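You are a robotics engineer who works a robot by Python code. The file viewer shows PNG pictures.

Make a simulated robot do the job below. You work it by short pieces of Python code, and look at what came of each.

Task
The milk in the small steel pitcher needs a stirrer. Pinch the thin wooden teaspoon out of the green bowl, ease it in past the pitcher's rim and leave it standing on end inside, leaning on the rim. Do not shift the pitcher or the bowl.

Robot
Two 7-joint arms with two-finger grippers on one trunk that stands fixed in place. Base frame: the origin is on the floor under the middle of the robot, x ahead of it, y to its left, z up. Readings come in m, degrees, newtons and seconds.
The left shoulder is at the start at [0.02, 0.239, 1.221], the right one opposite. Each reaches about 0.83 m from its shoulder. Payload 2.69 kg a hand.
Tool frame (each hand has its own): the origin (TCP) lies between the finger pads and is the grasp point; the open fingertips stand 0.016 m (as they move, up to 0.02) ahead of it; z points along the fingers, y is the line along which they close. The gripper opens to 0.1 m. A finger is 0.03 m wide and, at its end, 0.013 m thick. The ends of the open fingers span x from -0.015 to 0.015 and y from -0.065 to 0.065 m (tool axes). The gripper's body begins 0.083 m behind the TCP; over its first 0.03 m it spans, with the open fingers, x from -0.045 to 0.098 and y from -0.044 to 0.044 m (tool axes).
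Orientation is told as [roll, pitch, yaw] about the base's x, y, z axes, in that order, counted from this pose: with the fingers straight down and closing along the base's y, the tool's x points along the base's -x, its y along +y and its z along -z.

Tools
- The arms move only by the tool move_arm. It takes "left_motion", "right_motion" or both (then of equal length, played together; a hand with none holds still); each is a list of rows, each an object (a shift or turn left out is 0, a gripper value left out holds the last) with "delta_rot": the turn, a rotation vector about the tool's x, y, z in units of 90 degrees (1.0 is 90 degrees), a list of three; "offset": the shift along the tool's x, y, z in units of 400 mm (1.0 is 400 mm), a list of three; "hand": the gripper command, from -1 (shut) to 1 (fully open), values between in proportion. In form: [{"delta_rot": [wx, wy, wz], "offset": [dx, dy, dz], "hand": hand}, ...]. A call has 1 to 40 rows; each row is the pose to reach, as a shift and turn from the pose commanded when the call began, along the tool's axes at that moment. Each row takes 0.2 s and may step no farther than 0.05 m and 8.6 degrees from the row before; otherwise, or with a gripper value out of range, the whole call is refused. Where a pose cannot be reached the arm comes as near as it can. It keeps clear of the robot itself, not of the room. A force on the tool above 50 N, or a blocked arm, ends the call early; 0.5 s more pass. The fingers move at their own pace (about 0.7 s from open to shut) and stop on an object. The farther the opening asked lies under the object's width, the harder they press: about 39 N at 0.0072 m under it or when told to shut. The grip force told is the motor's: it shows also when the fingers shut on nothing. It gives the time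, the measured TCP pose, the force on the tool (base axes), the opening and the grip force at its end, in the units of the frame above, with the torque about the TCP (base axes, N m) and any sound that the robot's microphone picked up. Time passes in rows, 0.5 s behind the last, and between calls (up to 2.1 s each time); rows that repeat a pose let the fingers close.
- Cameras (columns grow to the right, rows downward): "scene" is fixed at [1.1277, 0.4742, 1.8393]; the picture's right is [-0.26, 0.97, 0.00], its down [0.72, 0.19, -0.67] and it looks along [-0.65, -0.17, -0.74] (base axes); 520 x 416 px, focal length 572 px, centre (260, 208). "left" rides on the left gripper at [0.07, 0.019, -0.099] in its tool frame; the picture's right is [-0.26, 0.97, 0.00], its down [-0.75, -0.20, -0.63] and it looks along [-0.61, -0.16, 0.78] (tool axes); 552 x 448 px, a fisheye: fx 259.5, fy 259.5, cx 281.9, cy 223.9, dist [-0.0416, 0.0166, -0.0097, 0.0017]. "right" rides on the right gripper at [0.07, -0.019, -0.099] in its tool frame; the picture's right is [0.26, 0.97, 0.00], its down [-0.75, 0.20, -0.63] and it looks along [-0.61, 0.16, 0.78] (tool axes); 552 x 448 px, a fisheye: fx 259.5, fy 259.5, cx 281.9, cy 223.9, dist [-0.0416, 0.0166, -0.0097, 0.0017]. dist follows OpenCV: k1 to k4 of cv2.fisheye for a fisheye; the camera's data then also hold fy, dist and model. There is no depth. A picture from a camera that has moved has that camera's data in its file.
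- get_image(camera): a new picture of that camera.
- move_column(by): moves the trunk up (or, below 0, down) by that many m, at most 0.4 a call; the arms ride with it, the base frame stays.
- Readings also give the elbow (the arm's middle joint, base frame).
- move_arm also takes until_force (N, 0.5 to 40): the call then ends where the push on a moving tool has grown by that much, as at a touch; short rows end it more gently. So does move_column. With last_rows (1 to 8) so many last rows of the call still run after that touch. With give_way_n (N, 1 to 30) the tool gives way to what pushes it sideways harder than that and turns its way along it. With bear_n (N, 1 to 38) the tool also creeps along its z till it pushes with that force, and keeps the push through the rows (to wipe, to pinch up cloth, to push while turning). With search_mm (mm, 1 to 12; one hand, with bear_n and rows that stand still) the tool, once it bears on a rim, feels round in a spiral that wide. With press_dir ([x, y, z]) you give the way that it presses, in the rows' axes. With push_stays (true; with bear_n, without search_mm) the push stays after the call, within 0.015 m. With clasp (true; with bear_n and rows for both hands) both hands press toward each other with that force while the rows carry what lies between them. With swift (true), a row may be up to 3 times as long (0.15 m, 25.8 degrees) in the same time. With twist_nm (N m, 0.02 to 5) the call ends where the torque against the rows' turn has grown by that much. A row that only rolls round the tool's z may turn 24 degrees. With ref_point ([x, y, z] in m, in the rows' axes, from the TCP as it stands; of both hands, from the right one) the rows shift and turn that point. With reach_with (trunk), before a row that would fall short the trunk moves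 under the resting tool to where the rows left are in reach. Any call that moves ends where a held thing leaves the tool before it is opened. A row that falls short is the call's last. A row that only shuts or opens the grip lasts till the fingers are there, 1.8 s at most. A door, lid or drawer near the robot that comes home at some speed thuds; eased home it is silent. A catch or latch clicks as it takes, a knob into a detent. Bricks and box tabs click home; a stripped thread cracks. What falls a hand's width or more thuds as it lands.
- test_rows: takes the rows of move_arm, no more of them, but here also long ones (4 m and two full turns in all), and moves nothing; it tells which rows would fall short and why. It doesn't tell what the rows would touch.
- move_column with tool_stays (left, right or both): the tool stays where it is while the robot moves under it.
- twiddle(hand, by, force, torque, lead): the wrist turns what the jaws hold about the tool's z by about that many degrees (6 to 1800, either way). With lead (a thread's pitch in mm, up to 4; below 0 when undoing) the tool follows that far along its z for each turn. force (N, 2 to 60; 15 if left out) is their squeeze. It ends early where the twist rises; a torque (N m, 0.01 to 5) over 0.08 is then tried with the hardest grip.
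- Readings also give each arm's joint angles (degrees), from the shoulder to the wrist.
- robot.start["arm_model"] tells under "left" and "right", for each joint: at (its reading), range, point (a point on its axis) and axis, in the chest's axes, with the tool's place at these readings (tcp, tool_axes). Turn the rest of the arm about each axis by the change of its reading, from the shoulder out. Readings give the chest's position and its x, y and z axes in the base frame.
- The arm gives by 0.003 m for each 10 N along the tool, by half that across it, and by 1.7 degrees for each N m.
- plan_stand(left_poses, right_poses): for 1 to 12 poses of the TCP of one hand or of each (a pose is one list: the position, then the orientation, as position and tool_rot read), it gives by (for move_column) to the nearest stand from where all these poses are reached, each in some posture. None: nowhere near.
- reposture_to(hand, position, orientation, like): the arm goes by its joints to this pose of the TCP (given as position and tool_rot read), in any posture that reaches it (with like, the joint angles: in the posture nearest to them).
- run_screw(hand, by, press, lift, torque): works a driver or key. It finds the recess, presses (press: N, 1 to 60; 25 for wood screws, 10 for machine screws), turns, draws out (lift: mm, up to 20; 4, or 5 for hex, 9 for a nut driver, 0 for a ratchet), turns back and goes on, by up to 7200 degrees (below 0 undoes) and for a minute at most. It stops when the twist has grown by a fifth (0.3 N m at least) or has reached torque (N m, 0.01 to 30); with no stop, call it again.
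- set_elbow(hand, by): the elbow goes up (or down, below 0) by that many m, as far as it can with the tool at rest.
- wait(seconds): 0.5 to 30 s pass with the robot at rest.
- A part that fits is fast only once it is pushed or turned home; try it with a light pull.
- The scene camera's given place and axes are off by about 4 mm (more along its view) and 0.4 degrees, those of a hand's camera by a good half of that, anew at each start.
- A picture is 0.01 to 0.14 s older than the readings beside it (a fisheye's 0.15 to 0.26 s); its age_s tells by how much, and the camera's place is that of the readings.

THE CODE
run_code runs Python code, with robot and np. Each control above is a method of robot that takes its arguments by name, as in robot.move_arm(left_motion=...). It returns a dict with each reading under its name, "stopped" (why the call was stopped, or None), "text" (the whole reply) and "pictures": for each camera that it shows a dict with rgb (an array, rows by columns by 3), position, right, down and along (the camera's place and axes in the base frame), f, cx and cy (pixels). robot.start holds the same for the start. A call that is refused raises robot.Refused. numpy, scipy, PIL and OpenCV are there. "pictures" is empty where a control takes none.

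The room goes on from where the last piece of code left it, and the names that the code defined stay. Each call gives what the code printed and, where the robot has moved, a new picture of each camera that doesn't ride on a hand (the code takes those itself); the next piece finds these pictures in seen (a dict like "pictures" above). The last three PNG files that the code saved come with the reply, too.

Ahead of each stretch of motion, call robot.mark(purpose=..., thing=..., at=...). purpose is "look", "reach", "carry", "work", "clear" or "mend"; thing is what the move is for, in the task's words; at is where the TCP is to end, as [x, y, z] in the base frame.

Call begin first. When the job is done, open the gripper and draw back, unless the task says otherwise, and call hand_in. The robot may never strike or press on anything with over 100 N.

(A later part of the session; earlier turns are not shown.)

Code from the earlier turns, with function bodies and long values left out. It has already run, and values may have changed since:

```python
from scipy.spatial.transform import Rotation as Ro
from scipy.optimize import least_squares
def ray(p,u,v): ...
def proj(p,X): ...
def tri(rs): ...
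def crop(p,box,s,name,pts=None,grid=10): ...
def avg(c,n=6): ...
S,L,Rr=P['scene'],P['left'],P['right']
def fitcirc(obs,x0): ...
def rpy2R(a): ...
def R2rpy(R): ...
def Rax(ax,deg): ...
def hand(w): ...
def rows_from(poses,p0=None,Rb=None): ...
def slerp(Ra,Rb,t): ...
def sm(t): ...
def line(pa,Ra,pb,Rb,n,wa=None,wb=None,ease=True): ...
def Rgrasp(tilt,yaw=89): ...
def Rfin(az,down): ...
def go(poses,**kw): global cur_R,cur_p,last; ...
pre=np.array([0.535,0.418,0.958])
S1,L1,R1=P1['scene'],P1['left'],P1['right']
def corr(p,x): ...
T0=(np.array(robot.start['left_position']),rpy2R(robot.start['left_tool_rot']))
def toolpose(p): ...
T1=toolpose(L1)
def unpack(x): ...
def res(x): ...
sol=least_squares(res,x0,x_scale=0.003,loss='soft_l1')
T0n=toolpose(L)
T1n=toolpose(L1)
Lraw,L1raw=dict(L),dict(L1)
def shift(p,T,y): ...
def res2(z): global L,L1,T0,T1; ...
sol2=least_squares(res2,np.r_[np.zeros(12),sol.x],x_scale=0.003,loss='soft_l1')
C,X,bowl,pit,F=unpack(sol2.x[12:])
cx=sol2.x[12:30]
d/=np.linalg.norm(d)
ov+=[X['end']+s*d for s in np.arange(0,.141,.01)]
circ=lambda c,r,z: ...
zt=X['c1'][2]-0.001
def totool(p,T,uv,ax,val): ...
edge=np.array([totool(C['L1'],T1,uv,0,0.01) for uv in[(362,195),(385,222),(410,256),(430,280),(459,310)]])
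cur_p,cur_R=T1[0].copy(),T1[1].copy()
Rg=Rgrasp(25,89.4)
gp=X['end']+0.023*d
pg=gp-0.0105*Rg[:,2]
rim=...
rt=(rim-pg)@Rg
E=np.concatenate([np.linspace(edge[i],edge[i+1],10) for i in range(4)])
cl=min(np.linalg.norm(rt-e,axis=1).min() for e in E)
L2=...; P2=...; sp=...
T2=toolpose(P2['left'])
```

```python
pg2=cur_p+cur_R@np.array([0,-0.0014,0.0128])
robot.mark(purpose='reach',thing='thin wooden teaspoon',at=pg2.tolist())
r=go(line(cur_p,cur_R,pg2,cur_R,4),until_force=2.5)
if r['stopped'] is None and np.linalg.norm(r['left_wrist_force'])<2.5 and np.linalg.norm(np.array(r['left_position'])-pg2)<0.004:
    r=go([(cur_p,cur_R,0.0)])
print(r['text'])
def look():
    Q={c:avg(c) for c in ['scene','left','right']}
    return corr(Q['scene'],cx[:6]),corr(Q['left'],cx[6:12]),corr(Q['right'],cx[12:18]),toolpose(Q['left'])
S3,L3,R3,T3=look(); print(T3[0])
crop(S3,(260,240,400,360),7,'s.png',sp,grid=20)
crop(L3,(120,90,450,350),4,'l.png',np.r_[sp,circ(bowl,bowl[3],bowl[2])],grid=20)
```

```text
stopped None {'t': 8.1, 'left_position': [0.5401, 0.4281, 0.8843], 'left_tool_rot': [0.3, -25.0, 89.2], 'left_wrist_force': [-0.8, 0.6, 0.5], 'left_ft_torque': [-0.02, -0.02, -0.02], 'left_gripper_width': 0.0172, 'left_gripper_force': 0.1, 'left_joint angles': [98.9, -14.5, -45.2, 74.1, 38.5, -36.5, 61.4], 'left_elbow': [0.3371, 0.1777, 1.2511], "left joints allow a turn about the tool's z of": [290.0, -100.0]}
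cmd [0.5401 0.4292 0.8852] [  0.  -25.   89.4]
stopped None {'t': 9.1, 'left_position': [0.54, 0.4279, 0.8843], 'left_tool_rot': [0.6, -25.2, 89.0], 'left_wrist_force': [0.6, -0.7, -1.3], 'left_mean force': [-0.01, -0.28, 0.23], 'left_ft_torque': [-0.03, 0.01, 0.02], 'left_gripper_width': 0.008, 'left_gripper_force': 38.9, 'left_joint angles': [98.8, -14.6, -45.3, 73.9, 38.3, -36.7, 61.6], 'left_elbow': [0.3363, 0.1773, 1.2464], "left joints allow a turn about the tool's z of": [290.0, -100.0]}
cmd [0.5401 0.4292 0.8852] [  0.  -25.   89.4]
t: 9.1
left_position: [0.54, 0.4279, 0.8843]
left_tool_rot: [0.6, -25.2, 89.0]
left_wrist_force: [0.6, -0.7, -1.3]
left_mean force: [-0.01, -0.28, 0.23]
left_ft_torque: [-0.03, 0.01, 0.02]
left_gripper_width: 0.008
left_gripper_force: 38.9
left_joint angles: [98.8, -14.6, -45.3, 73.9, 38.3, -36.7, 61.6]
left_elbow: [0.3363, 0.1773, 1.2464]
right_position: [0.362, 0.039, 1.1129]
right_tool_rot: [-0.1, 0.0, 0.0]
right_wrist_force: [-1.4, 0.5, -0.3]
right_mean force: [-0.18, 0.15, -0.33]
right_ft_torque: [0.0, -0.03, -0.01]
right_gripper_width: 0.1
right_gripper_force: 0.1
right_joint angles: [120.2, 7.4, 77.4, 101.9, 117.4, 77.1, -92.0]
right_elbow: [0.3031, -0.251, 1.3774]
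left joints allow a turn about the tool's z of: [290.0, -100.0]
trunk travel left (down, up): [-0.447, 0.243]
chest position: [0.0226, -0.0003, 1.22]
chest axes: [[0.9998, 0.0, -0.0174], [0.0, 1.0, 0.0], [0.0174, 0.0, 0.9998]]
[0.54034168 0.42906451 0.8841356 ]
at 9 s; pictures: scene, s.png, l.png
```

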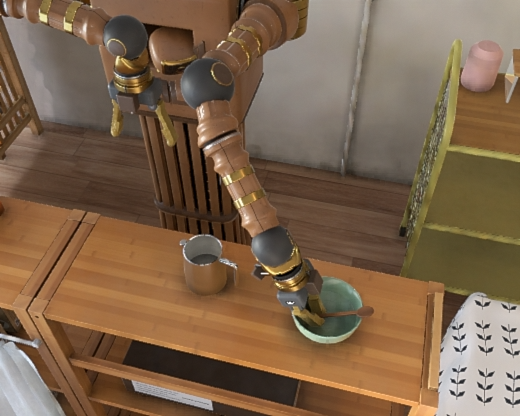

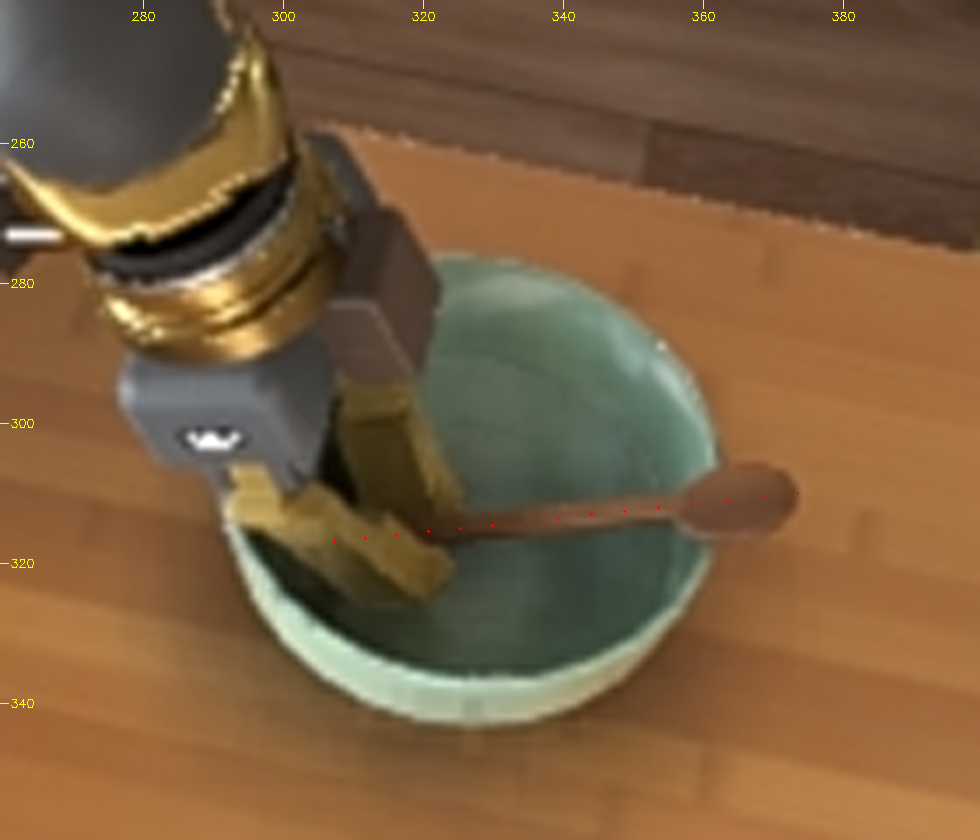

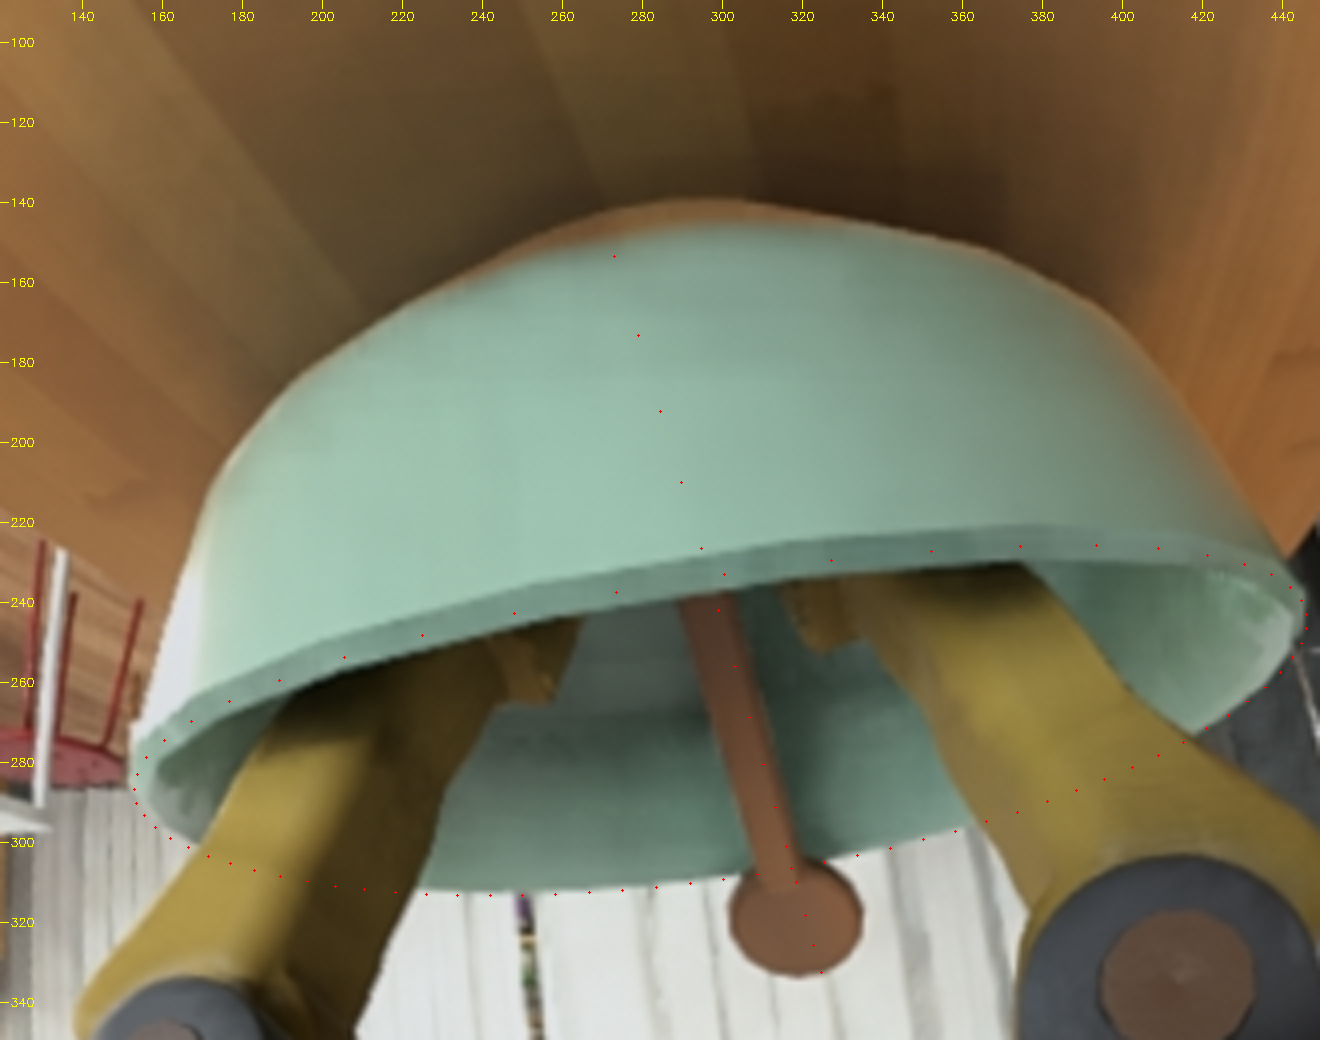

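```python
end_t=T3[1].T@(X['end']-T3[0]); tip_t=T3[1].T@(X['tip']-T3[0]); end_t[1]=0; tip_t[1]=0
print(end_t,tip_t)
az=-55; u=np.array([np.cos(np.radians(az)),np.sin(np.radians(az)),0])
Rh=Rfin(az,5); ph=np.array([pit[0],pit[1],pit[2]+0.025])-Rh@tip_t; print(ph)
n=24; poses=[]
for i in range(1,n+1):
    t=i/n
    a=sm((t-0.25)/0.75); b=sm(t/0.7); c=sm((t-0.15)/0.85)
    p=np.r_[cur_p[:2]+(ph-cur_p)[:2]*a,cur_p[2]+(ph[2]-cur_p[2])*b]
    poses.append((p,slerp(cur_R,Rh,c),None))
def cyl(Pn,c,r,z): 
    return np.hypot(np.maximum(np.hypot(Pn[:,0]-c[0],Pn[:,1]-c[1])-r,0),np.maximum(Pn[:,2]-z,0)).min()
body=np.array([[x,y,z] for x in(-.045,.098) for y in(-.044,0,.044) for z in(-.083,-.113)])
pp,pR=cur_p,cur_R
for p,R,_ in poses:
    spn=p+np.linspace(end_t,tip_t,30)@R.T; bd=p+body@R.T
    print(p.round(3),'tip',spn[-1].round(3),'step %.3f %.1f'%(np.linalg.norm(p-pp),np.degrees(Ro.from_matrix(pR.T@R).magnitude())),'bowlrim %.3f pit %.3f handle %.3f body %.3f'%(np.linalg.norm(spn[:,None]-rim[None],axis=2).min(),cyl(spn,pit,.044,pit[2]),cyl(spn,X['hc'],.015,.95),cyl(bd,X['hc'],.005,.95)))
    pp,pR=p,R
pf=np.array([pit[0],pit[1],0.862])-Rfin(az,8)@tip_t
print(robot.test_rows(left_motion=rows_from(poses+[(pf,Rfin(az,8),None)]))['text'])
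```

```text
[0.02225954 0.         0.01168423] [-0.11674696  0.         -0.00464642]
[0.50462192 0.17948387 1.09738107]
[0.54  0.429 0.887] tip [0.541 0.533 0.941] step 0.002 0.0 bowlrim 0.007 pit 0.183 handle 0.137 body 0.028
[0.54  0.429 0.893] tip [0.541 0.533 0.947] step 0.006 0.0 bowlrim 0.013 pit 0.183 handle 0.137 body 0.028
[0.54  0.429 0.903] tip [0.541 0.533 0.957] step 0.010 0.0 bowlrim 0.021 pit 0.183 handle 0.137 body 0.031
[0.54  0.429 0.916] tip [0.541 0.533 0.969] step 0.012 0.1 bowlrim 0.031 pit 0.183 handle 0.137 body 0.039
[0.54  0.429 0.93 ] tip [0.54  0.534 0.981] step 0.015 1.4 bowlrim 0.033 pit 0.182 handle 0.137 body 0.043
[0.54  0.429 0.947] tip [0.538 0.537 0.993] step 0.017 2.8 bowlrim 0.032 pit 0.181 handle 0.136 body 0.056
[0.54  0.427 0.965] tip [0.536 0.537 1.004] step 0.018 4.1 bowlrim 0.039 pit 0.178 handle 0.133 body 0.076
[0.539 0.421 0.984] tip [0.532 0.534 1.013] step 0.020 5.2 bowlrim 0.052 pit 0.171 handle 0.126 body 0.099
[0.537 0.411 1.003] tip [0.527 0.526 1.02 ] step 0.021 6.1 bowlrim 0.070 pit 0.163 handle 0.120 body 0.125
[0.536 0.398 1.021] tip [0.522 0.514 1.025] step 0.023 6.9 bowlrim 0.091 pit 0.155 handle 0.116 body 0.152
[0.533 0.382 1.039] tip [0.517 0.497 1.028] step 0.024 7.5 bowlrim 0.110 pit 0.148 handle 0.116 body 0.179
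[0.531 0.364 1.055] tip [0.512 0.477 1.029] step 0.024 7.9 bowlrim 0.113 pit 0.145 handle 0.119 body 0.205
[0.528 0.345 1.07 ] tip [0.507 0.452 1.028] step 0.024 8.2 bowlrim 0.114 pit 0.144 handle 0.127 body 0.223
[0.525 0.325 1.082] tip [0.503 0.425 1.025] step 0.024 8.4 bowlrim 0.108 pit 0.146 handle 0.130 body 0.216
[0.522 0.304 1.091] tip [0.5   0.395 1.02 ] step 0.023 8.3 bowlrim 0.101 pit 0.143 handle 0.122 body 0.206
[0.519 0.284 1.096] tip [0.497 0.363 1.013] step 0.022 8.1 bowlrim 0.098 pit 0.128 handle 0.103 body 0.193
[0.517 0.263 1.097] tip [0.496 0.331 1.005] step 0.020 7.8 bowlrim 0.103 pit 0.104 handle 0.076 body 0.179
[0.514 0.244 1.097] tip [0.495 0.3   0.996] step 0.019 7.3 bowlrim 0.117 pit 0.076 handle 0.052 body 0.162
[0.511 0.227 1.097] tip [0.495 0.271 0.991] step 0.018 6.6 bowlrim 0.137 pit 0.049 handle 0.041 body 0.148
[0.509 0.211 1.097] tip [0.495 0.245 0.986] step 0.016 5.7 bowlrim 0.157 pit 0.031 handle 0.038 body 0.137
[0.507 0.198 1.097] tip [0.495 0.223 0.984] step 0.013 4.8 bowlrim 0.176 pit 0.027 handle 0.045 body 0.125
[0.506 0.188 1.097] tip [0.496 0.206 0.982] step 0.010 3.6 bowlrim 0.190 pit 0.026 handle 0.056 body 0.117
[0.505 0.182 1.097] tip [0.496 0.195 0.982] step 0.006 2.3 bowlrim 0.200 pit 0.025 handle 0.064 body 0.113
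[0.505 0.179 1.097] tip [0.496 0.192 0.981] step 0.002 0.8 bowlrim 0.204 pit 0.025 handle 0.067 body 0.111
every row is in reach
at 9 s; pictures: scene
```

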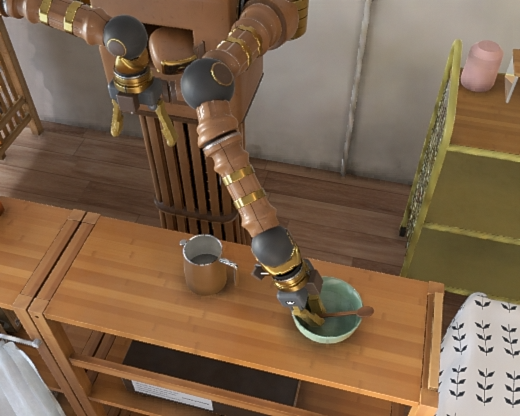

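```python
robot.mark(purpose='carry',thing='thin wooden teaspoon',at=pf.tolist())
r=go(poses)
S4,L4,R4,T4=look(); print(T4[0],R2rpy(T4[1]))
def spoon(T): return T[0]+np.linspace(end_t,tip_t,15)@T[1].T
ov=np.r_[spoon(T4),circ(pit,pit[3],pit[2]),circ(bowl,bowl[3],bowl[2])]
crop(S4,(150,150,390,360),5,'s.png',ov,grid=20)
crop(L4,(0,0,552,448),2,'l.png',ov,grid=40)
crop(R4,(280,160,480,400),5,'r.png',ov,grid=20)
```

```text
stopped None {'t': 14.2, 'left_position': [0.5055, 0.18, 1.0987], 'left_tool_rot': [4.8, 85.0, 129.6], 'left_wrist_force': [-0.1, -0.7, -0.6], 'left_ft_torque': [0.01, 0.02, -0.01], 'left_gripper_width': 0.008, 'left_gripper_force': 38.7, 'left_joint angles': [133.1, 30.3, 0.2, 116.1, 97.0, -63.5, 9.1], 'left_elbow': [0.2433, 0.4007, 1.3891], "left joints allow a turn about the tool's z of": [200.0, -160.0]}
cmd [0.5046 0.1795 1.0974] [  0.  85. 125.]
[0.50588047 0.18078915 1.09965801] [  5.49653112  85.08922549 130.45783986]
at 14 s; pictures: scene, s.png, l.png, r.png
```

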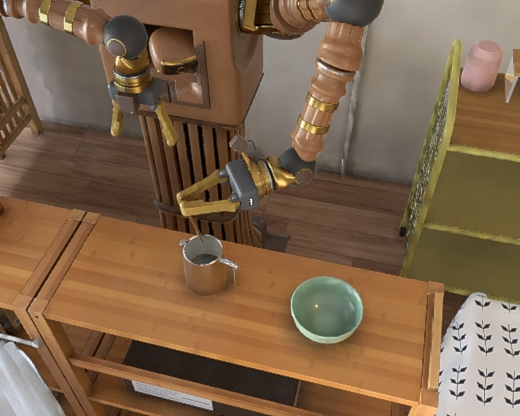

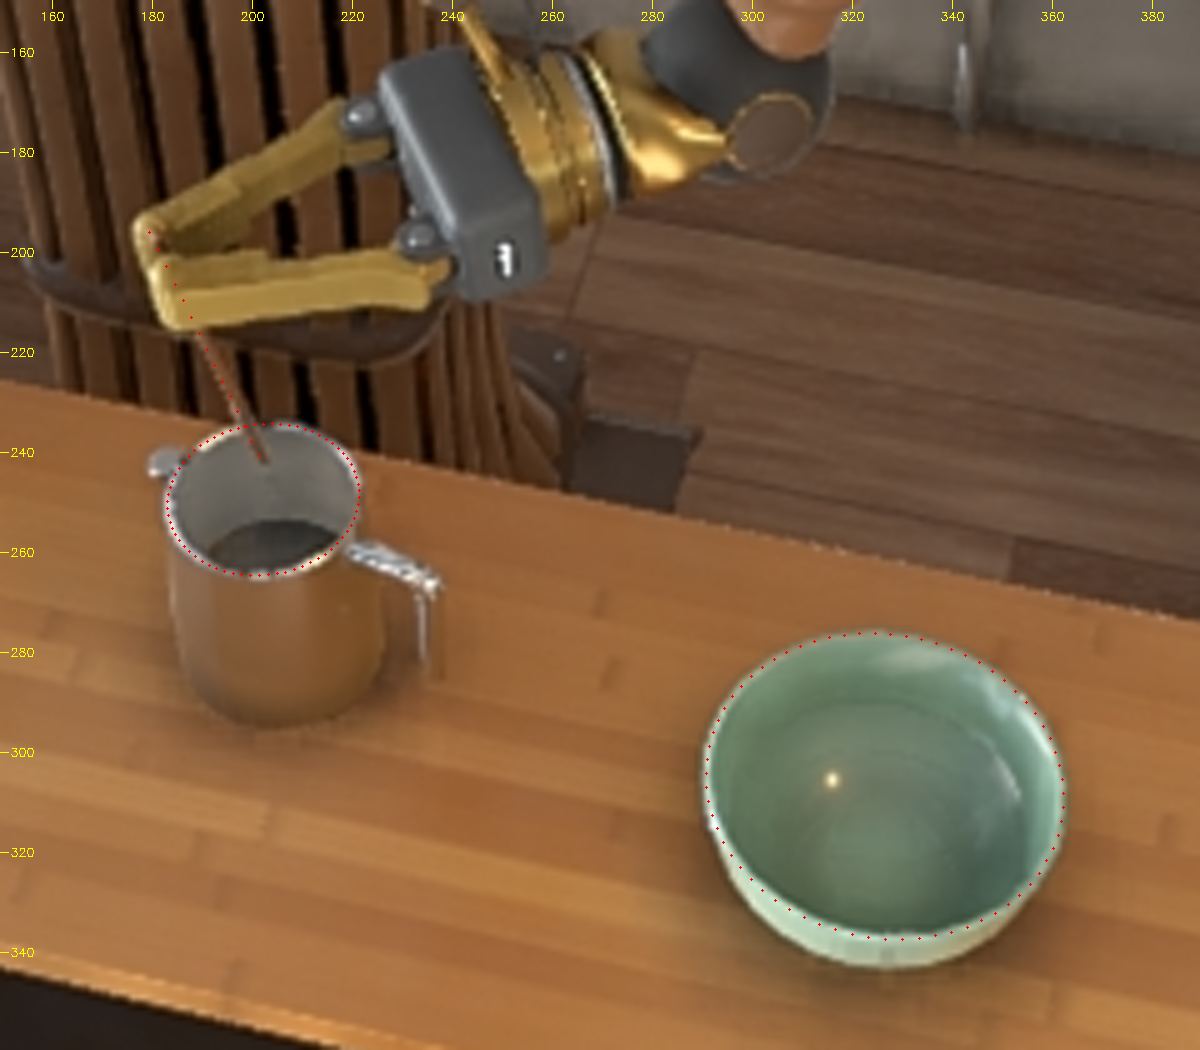

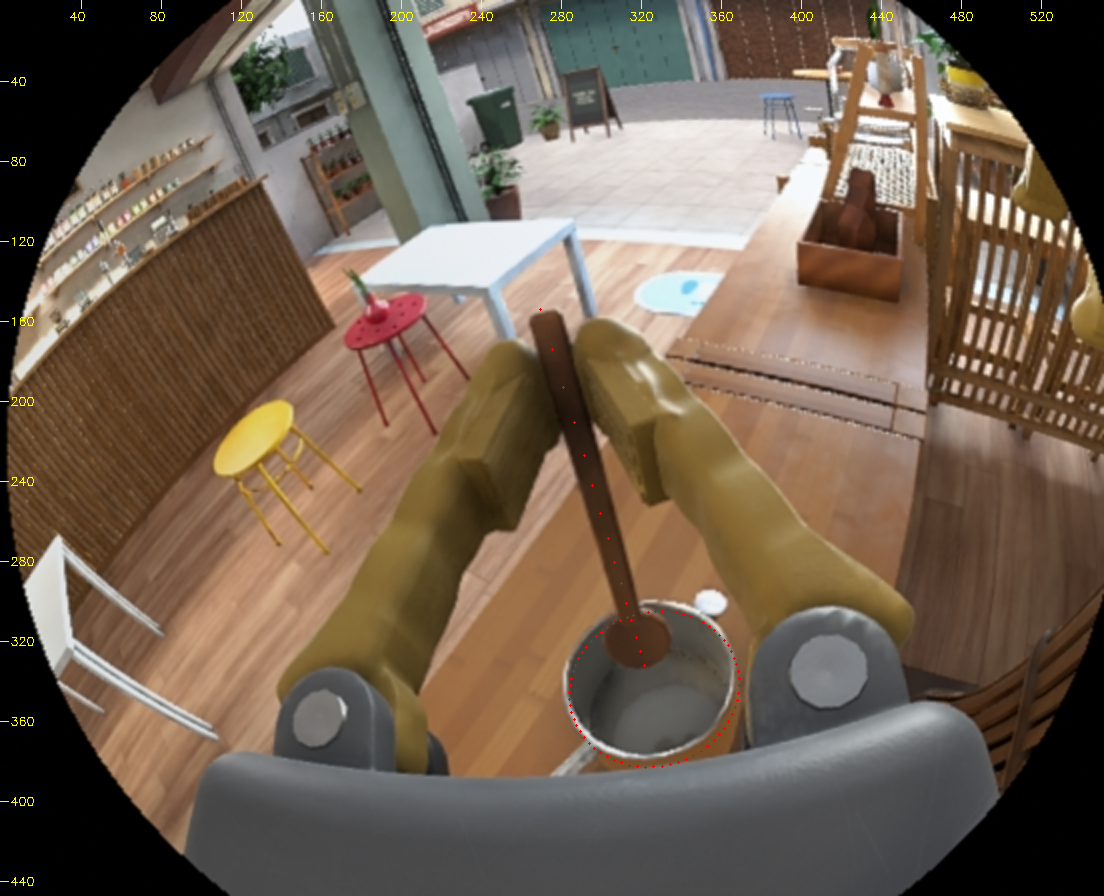

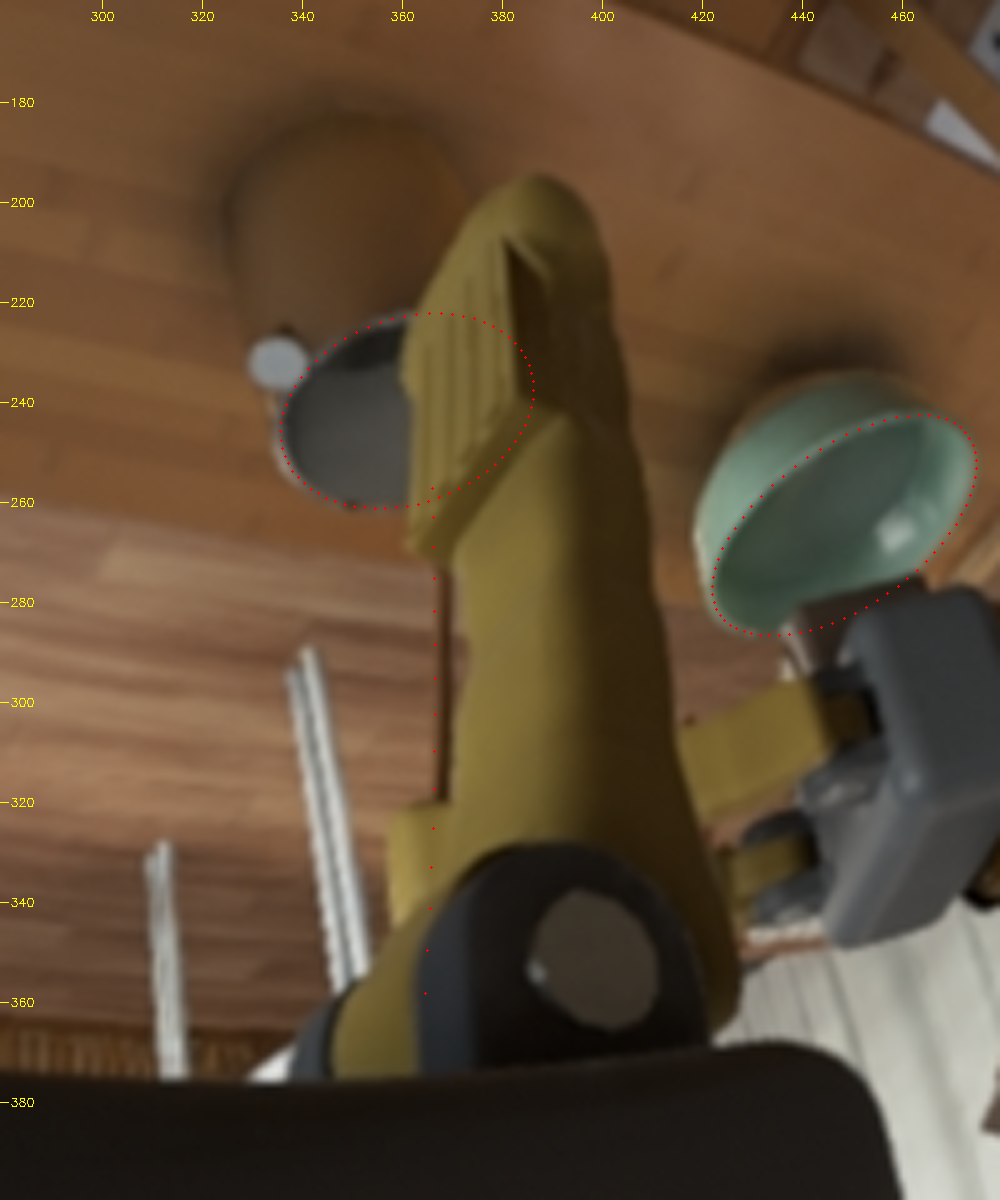

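```python
crop(L4,(268,285,385,392),9,'l.png')
crop(S4,(170,185,245,300),9,'s.png')
```

```text
at 14 s; pictures: l.png, s.png
```

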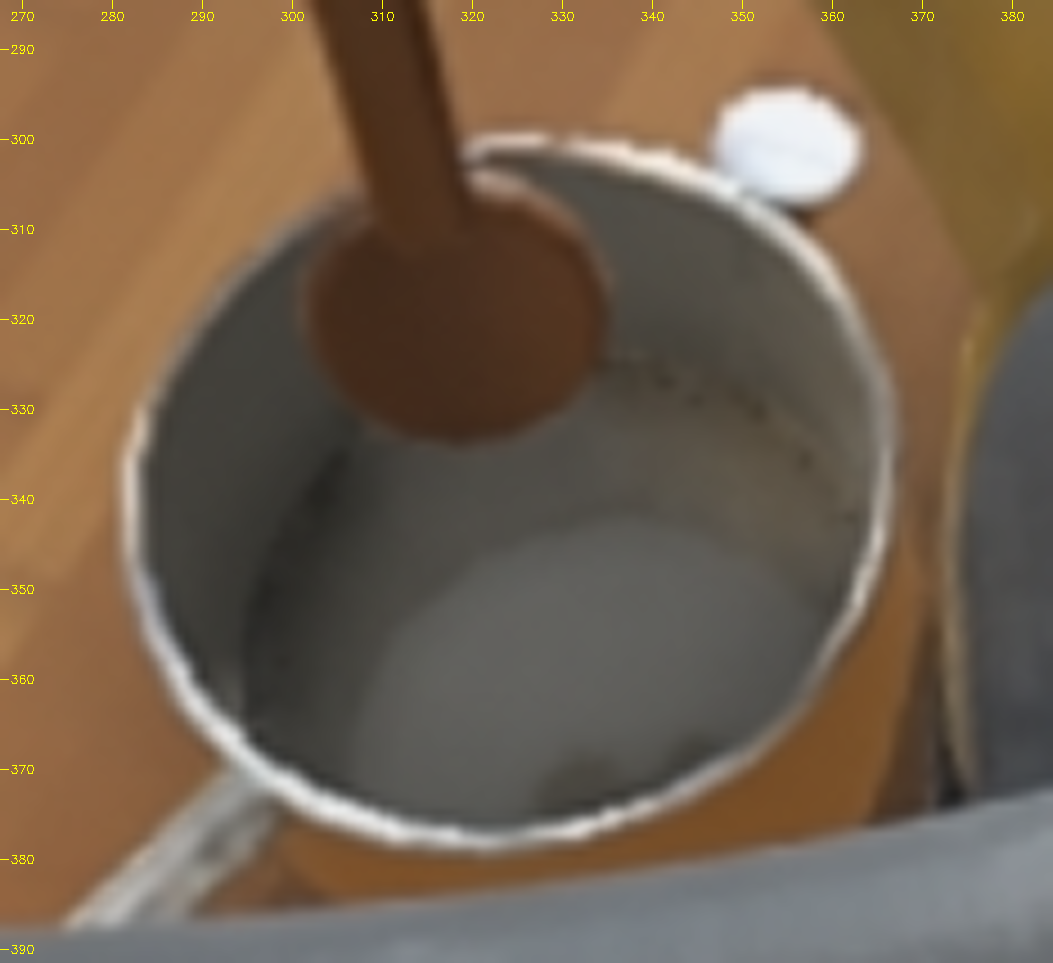

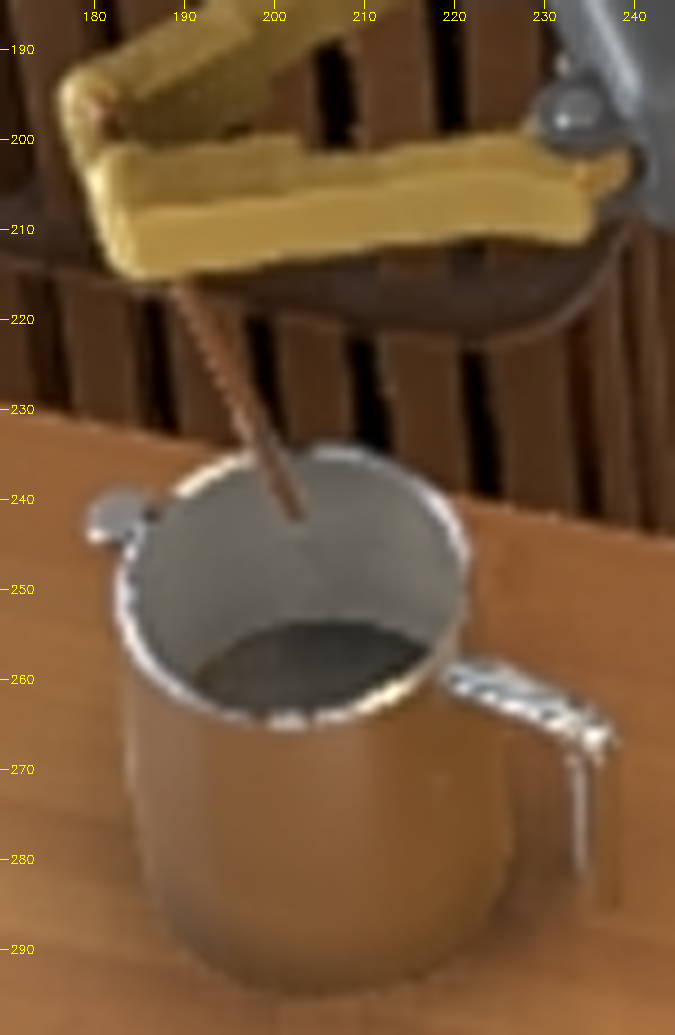

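```python
L4raw=robot.get_image(camera='left')['pictures']['left']; T4n=toolpose(L4raw)
rim4=[(282,338),(284.5,328),(291,318),(300,310),(325,300.3),(338,301.8),(350,306),(359,315),(365,327),(365.5,340),(362.5,352),(355,365),(342,373),(322,378),(305,375),(294,368.3),(286,358),(282.6,348)]
floor4=[(306.8,368),(309,359),(315,351),(325,344.5),(337,342),(348,344.5),(358,351.5)]
def res3(z):
    r=res2(z[9:]); C,X,b,p,F=unpack(z[21:])
    q,T=shift(L4raw,T4n,z[:6]); q=corr(q,z[21+6:21+12]); e=list(z[:6]/np.array([.001]*3+[.002]*3))
    for uv in rim4:
        o,dd=ray(q,*uv); Y=o+dd*(p[2]-o[2])/dd[2]; e.append((np.hypot(*(Y-p[:3])[:2])-p[3])/0.0006)
    e+=list((proj(q,X['spout'])[0]-[354.8,301])/0.7)
    tp=T[0]+T[1]@z[6:9]
    e+=list((proj(q,tp)[0]-[322,333.3])/1.0)+list((proj(C['S'],tp)[0]-[202.6,241.5])/1.0)+list((z[6:9]-tip_t)/0.0012)
    e+=list((proj(C['S'],T[0]+T[1]@end_t)[0]-[180.5,196.3])/0.7)
    return np.r_[r,e]
sol3=least_squares(res3,np.r_[np.zeros(6),tip_t,sol2.x],x_scale=0.003,loss='soft_l1'); res3(sol3.x)
C,X3,bowl3,pit3,F=unpack(sol3.x[21:]); cx3=sol3.x[21:39]
print((sol3.x[:39]*1000).round(1)); print(sol3.fun[-35:].round(1)); print(pit3.round(4),bowl3.round(4),X3['c1'][2],X3['c3'][2])
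q4,T4f=shift(L4raw,T4n,sol3.x[:6]); q4=corr(q4,cx3[6:12]); print('T4',T4f[0],'rim-TCP',pit3[:3]-T4f[0],'tip',T4f[0]+T4f[1]@sol3.x[6:9])
def fr(x):
    e=[]
    for uv in floor4:
        o,dd=ray(q4,*uv); Y=o+dd*(x[0]-o[2])/dd[2]; e.append(np.hypot(*(Y-pit3[:3])[:2])-x[1])
    return e
s=least_squares(fr,[.862,.04]); print('floor',s.x,(s.fun*1000).round(1))
for zf in(.860,.863,.866): print(zf,(np.array(fr([zf,0]))*1000).round(1))
```

```text
[-1.200e+00  4.000e-01 -7.000e-01  2.000e-01  6.000e-01  1.000e-01
 -1.179e+02 -0.000e+00 -5.900e+00  4.000e-01 -5.000e-01 -1.000e-01
 -7.000e-01 -9.000e-01  0.000e+00 -3.000e-01 -1.100e+00 -6.000e-01
 -4.000e-01 -2.000e-01  4.000e-01 -9.000e-01  8.000e-01 -2.000e+00
 -2.300e+00  2.300e+00  8.000e+00 -1.000e+00  2.000e+00  4.400e+00
 -3.700e+00 -6.000e-01 -1.500e+00 -5.000e-01  1.400e+00 -3.000e-01
  1.900e+00 -1.000e-01 -2.300e+00]
[-1.2  0.4 -0.7  0.1  0.3  0.1  0.2  0.4 -0.3 -0.9  0.8  0.1  1.2 -0.2
 -0.5 -1.3 -0.8  1.2 -0.3 -0.   0.1  0.1 -0.2 -0.3 -0.2 -0.3 -0.2 -1.1
  0.3 -0.7 -1.  -0.  -1.1 -0.1 -0.4]
[0.4973 0.1912 0.9584 0.0371] [0.5398 0.4466 0.9211 0.0667] 0.8618306586720945 0.8617992561661244
T4 [0.50466539 0.1812251  1.09893003] rim-TCP [-0.00732641  0.0099327  -0.14052335] tip [0.49468241 0.1937902  0.98194009]
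floor [0.83084256 0.03706816] [-0.9 -0.4 -0.4 -0.   0.5  0.3  0.9]
0.86 [31.5 29.6 27.7 27.1 28.3 30.  33.6]
0.863 [31.1 28.9 26.8 26.  27.3 29.3 33.2]
0.866 [30.7 28.2 25.9 25.  26.4 28.7 32.8]
at 14 s; pictures: none, as the robot has not moved
```

```python
pit=pit3; cx=cx3; tip_t=sol3.x[6:9].copy(); bowl=bowl3
cur_p=T4f[0].copy(); cur_R=slerp(cur_R,T4f[1],0.7)
tip0=cur_p+cur_R@tip_t; Rf=Rfin(az,8); ctr=np.array([pit[0],pit[1],0])
zs=list(np.linspace(tip0[2],0.900,18)[1:])+[.898,.8965,.895,.8935,.892,.890,.886,.881,.876,.872,.870]
poses=[]
for i,z in enumerate(zs):
    t=sm((i+1)/14); R=slerp(cur_R,Rf,t); tp=tip0+(ctr-tip0)*t; tp[2]=z
    poses.append((tp-R@tip_t,R,None))
pf=ctr+[0,0,.864]-Rf@tip_t
robot.mark(purpose='carry',thing='thin wooden teaspoon',at=pf.tolist())
r=go(poses,until_force=2.0)
S5,L5,R5,T5=look(); print(T5[0],'tip',T5[0]+T5[1]@tip_t)
ov=np.r_[spoon(T5),circ(pit,pit[3],pit[2]),circ(bowl,bowl[3],bowl[2])]
crop(S5,(150,170,390,360),5,'s.png',ov,grid=20)
crop(L5,(160,120,440,390),4,'l.png',ov,grid=20)
crop(R5,(290,170,450,330),6,'r.png',ov,grid=20)
```

```text
stopped None {'t': 20.3, 'left_position': [0.5117, 0.1702, 0.9855], 'left_tool_rot': [0.2, 82.1, 124.7], 'left_wrist_force': [0.7, -0.5, -0.2], 'left_ft_torque': [-0.04, -0.03, -0.01], 'left_gripper_width': 0.008, 'left_gripper_force': 38.7, 'left_joint angles': [112.8, 27.8, 5.3, 106.0, 99.4, -66.6, 1.4], 'left_elbow': [0.2936, 0.3866, 1.3064], "left joints allow a turn about the tool's z of": [200.0, -160.0]}
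cmd [0.5101 0.1729 0.986 ] [ -0.  82. 125.]
[0.51134656 0.17223314 0.98650699] tip [0.49872452 0.19041233 0.87051188]
at 20 s; pictures: scene, s.png, l.png, r.png
```

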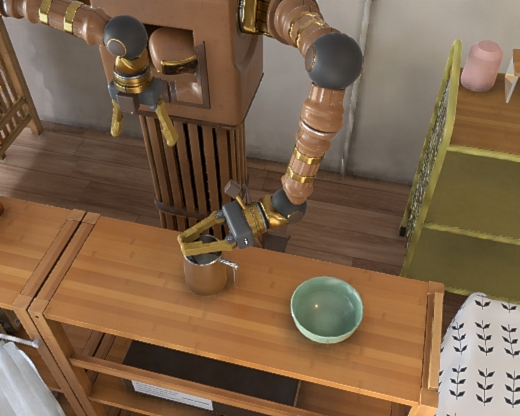

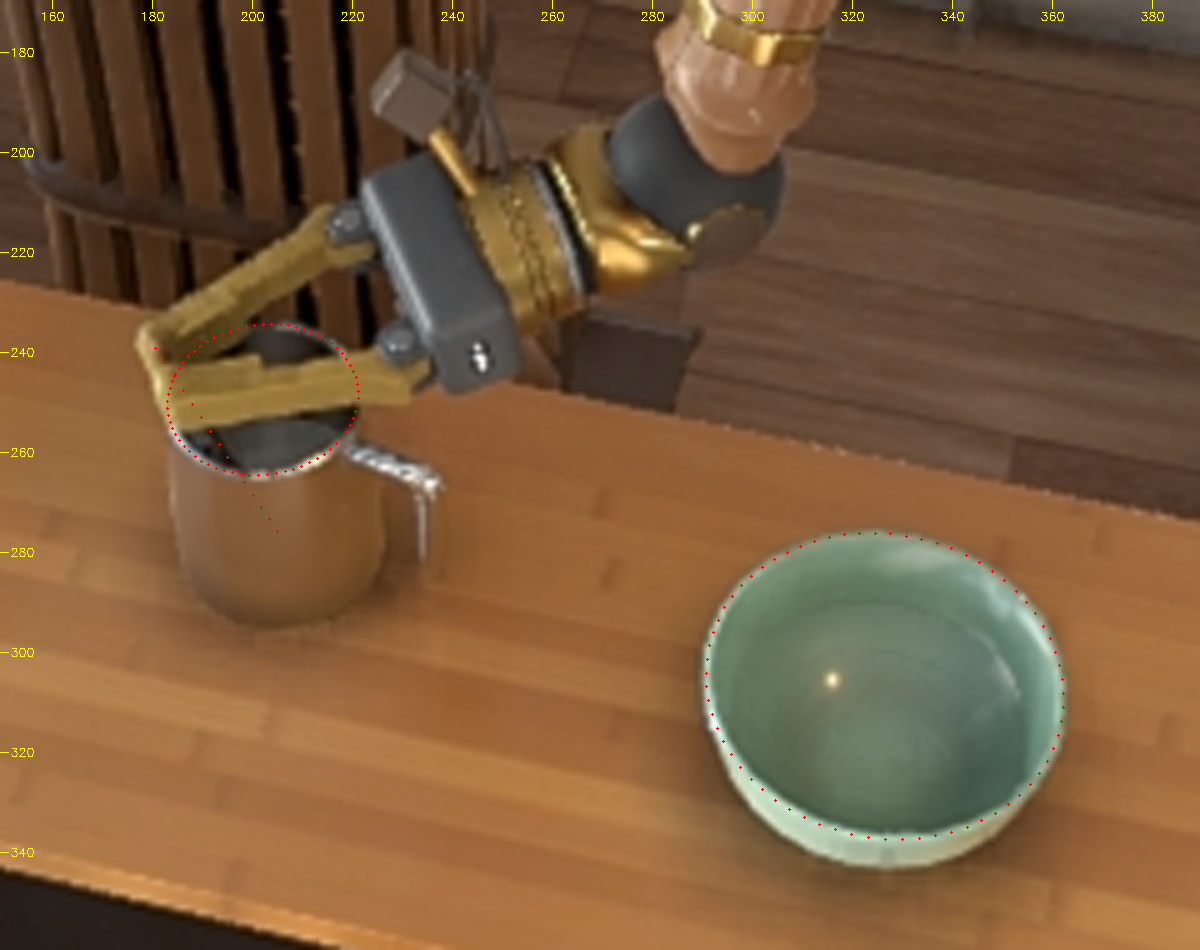

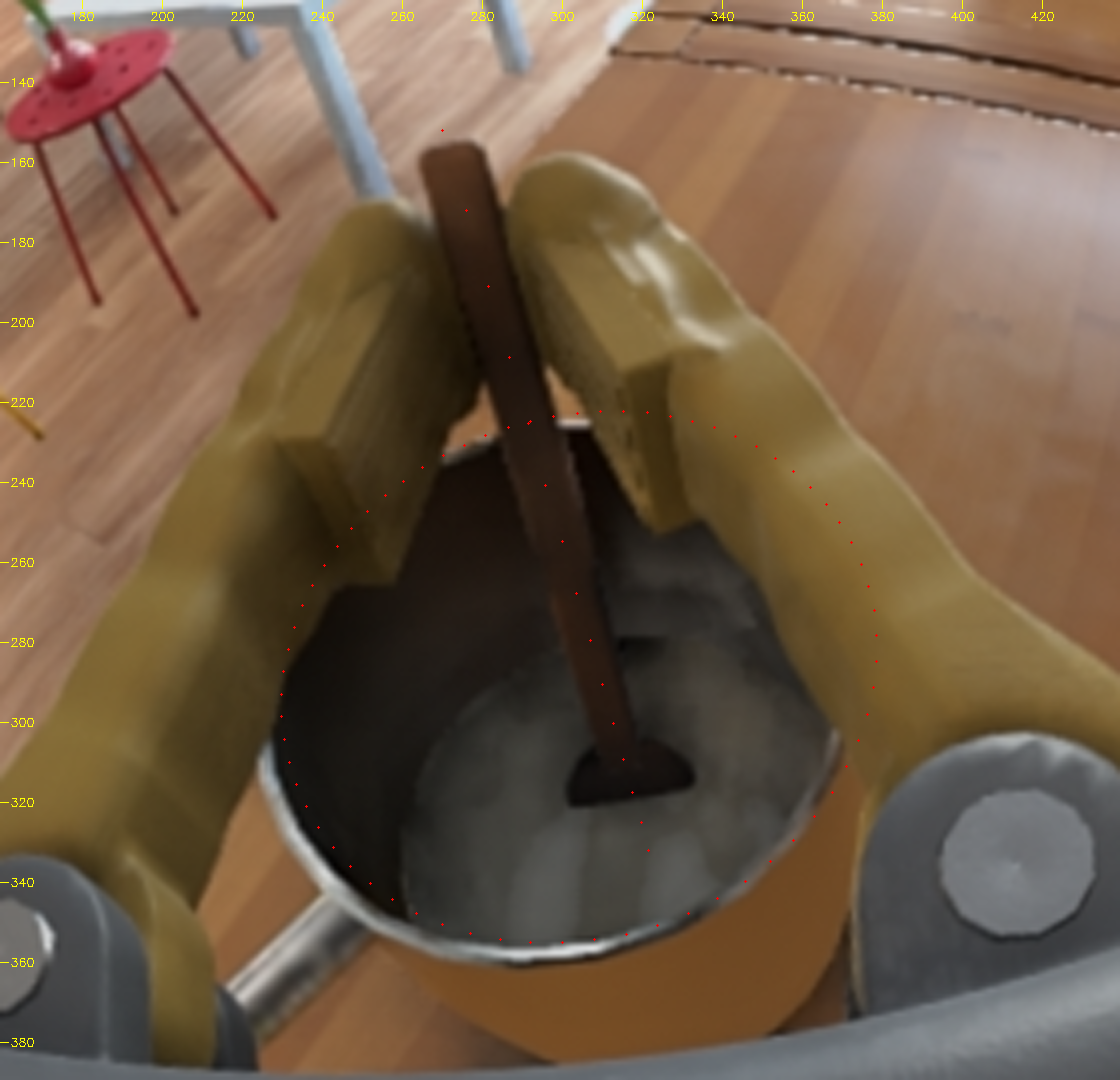

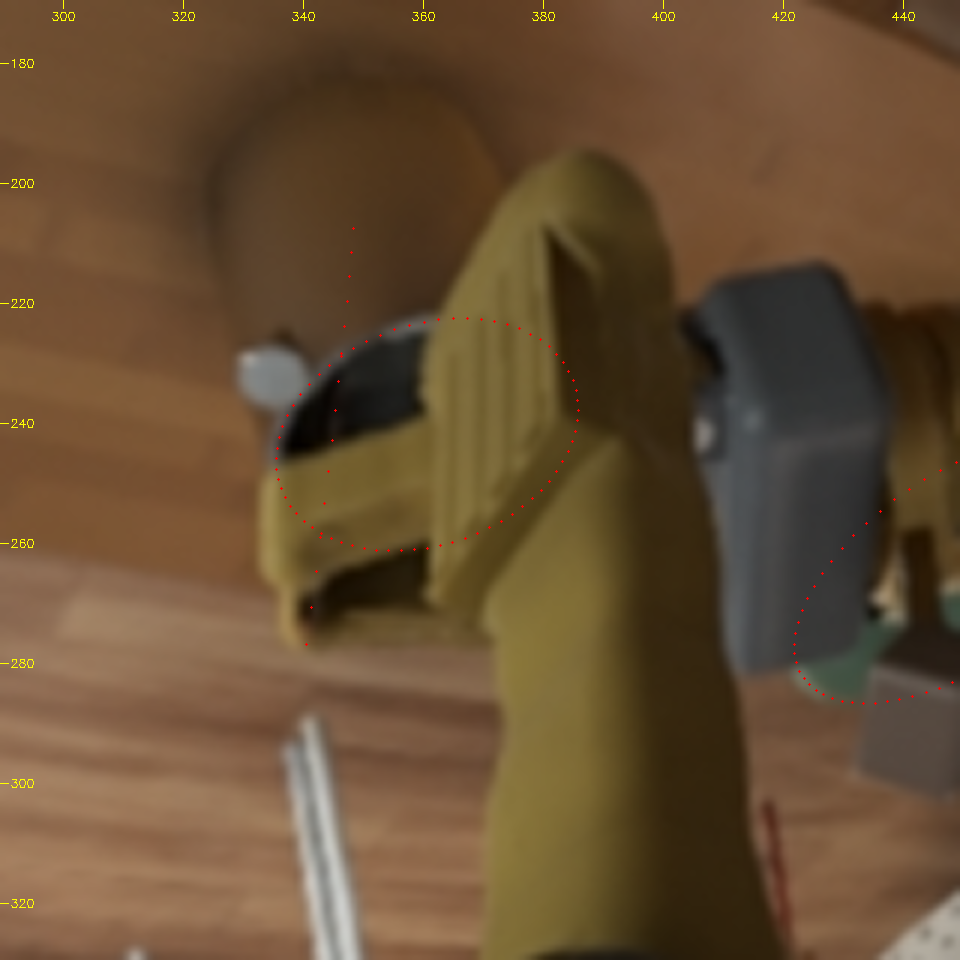

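```python
poses=[(cur_p-np.array([0,0,dz])-0.002*u*min(1,dz/0.003),cur_R,None) for dz in [.0015,.003,.004,.0048,.0055,.0062,.0069,.0076,.0083,.009,.0097,.0104]]
robot.mark(purpose='carry',thing='thin wooden teaspoon',at=(pf-0.002*u).tolist())
r=go(poses,until_force=1.5)
S6,L6,R6,T6=look(); print(T6[0],'tip',T6[0]+T6[1]@tip_t,'corner',T6[0]+T6[1]@[-.015,0,.018])
ov=np.r_[spoon(T6),circ(pit,pit[3],pit[2])]
crop(S6,(160,190,280,310),8,'s.png',ov,grid=20)
crop(L6,(160,120,440,390),4,'l.png',ov,grid=20)
```

```text
stopped stopped in row 7 (left hand): the force on the tool changed by as much as was asked; the commanded pose now lies on the row's line, as far along as the tool got {'t': 22.2, 'left_position': [0.5076, 0.172, 0.9811], 'left_tool_rot': [0.2, 82.0, 124.7], 'left_wrist_force': [-0.1, -0.2, 0.7], 'left_ft_torque': [-0.01, 0.03, 0.02], 'left_gripper_width': 0.008, 'left_gripper_force': 38.6, 'left_joint angles': [112.1, 28.1, 5.4, 105.7, 99.3, -66.8, 0.9], 'left_elbow': [0.2957, 0.3892, 1.3012], "left joints allow a turn about the tool's z of": [180.0, -170.0]}
cmd [0.5076 0.172  0.9811] [  0.2  82.  124.7]
[0.50906281 0.17408172 0.98129265] tip [0.49642409 0.19229266 0.86531554] corner [0.51807916 0.16116015 0.96394905]
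at 22 s; pictures: scene, s.png, l.png
```

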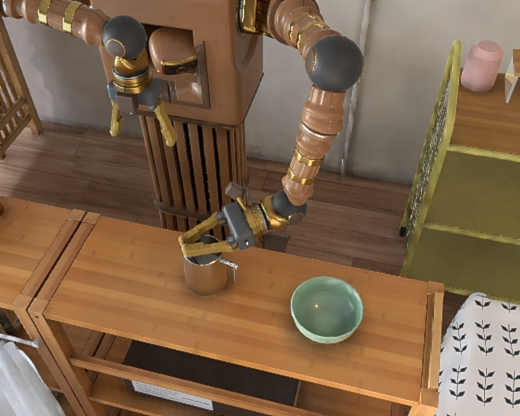

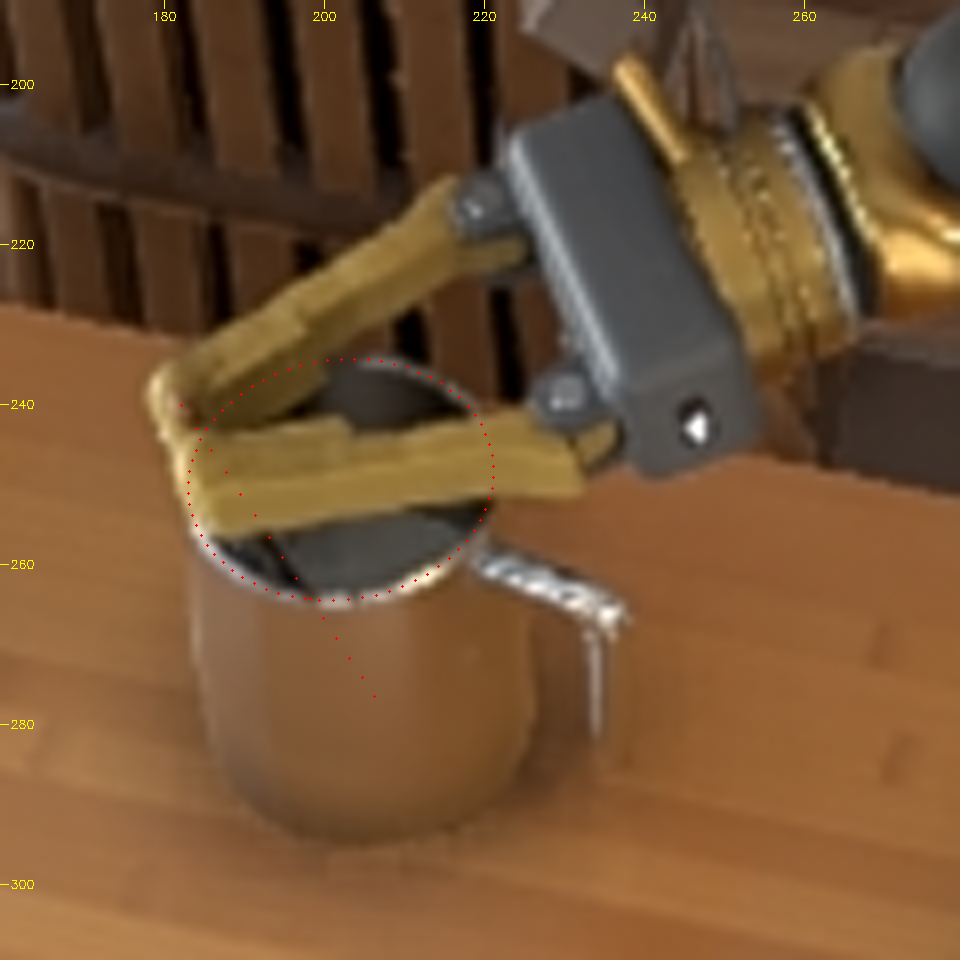

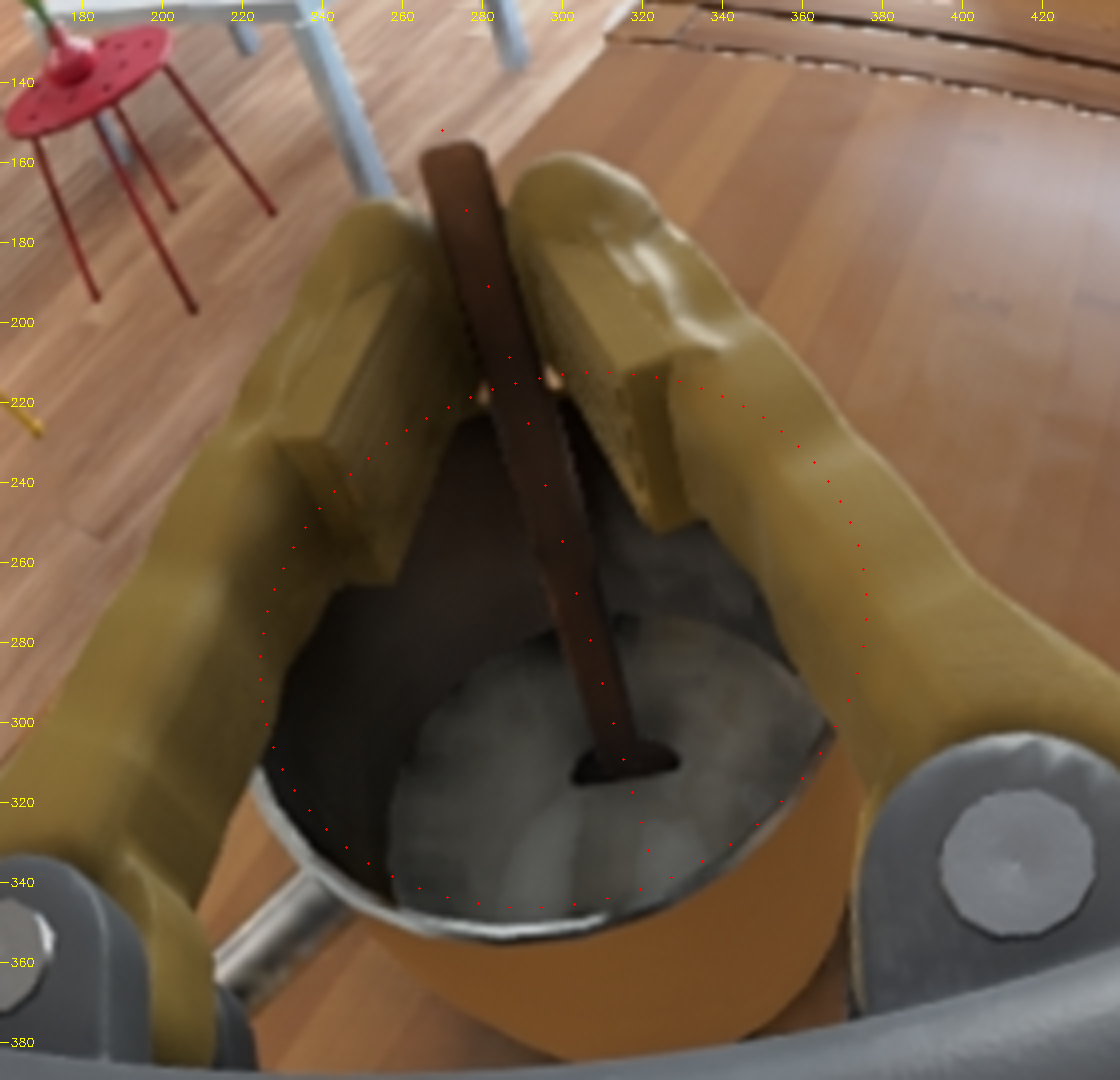

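```python
pb=cur_p-0.10*u+np.array([0,0,0.10])
robot.mark(purpose='clear',thing='thin wooden teaspoon',at=pb.tolist())
r=go([(cur_p,cur_R,0.026)])
S7,L7,R7,T7=look()
crop(S7,(160,190,280,310),8,'s.png',np.array(circ(pit,pit[3],pit[2])),grid=20)
crop(L7,(160,120,440,390),4,'l.png',grid=20)
crop(R7,(290,170,450,330),6,'r.png',grid=20)
```

```text
stopped None {'t': 22.7, 'left_position': [0.5073, 0.1724, 0.9811], 'left_tool_rot': [0.8, 82.0, 125.3], 'left_wrist_force': [0.2, -0.7, 0.6], 'left_mean force': [-0.3, -0.09, 0.25], 'left_ft_torque': [0.03, -0.04, -0.01], 'left_gripper_width': 0.0264, 'left_gripper_force': 0.2, 'left_joint angles': [112.1, 28.2, 5.4, 105.8, 99.2, -66.8, 1.0], 'left_elbow': [0.2972, 0.3871, 1.2994], "left joints allow a turn about the tool's z of": [180.0, -170.0]}
cmd [0.5076 0.172  0.9811] [  0.2  82.  124.7]
at 23 s; pictures: scene, s.png, l.png, r.png
```

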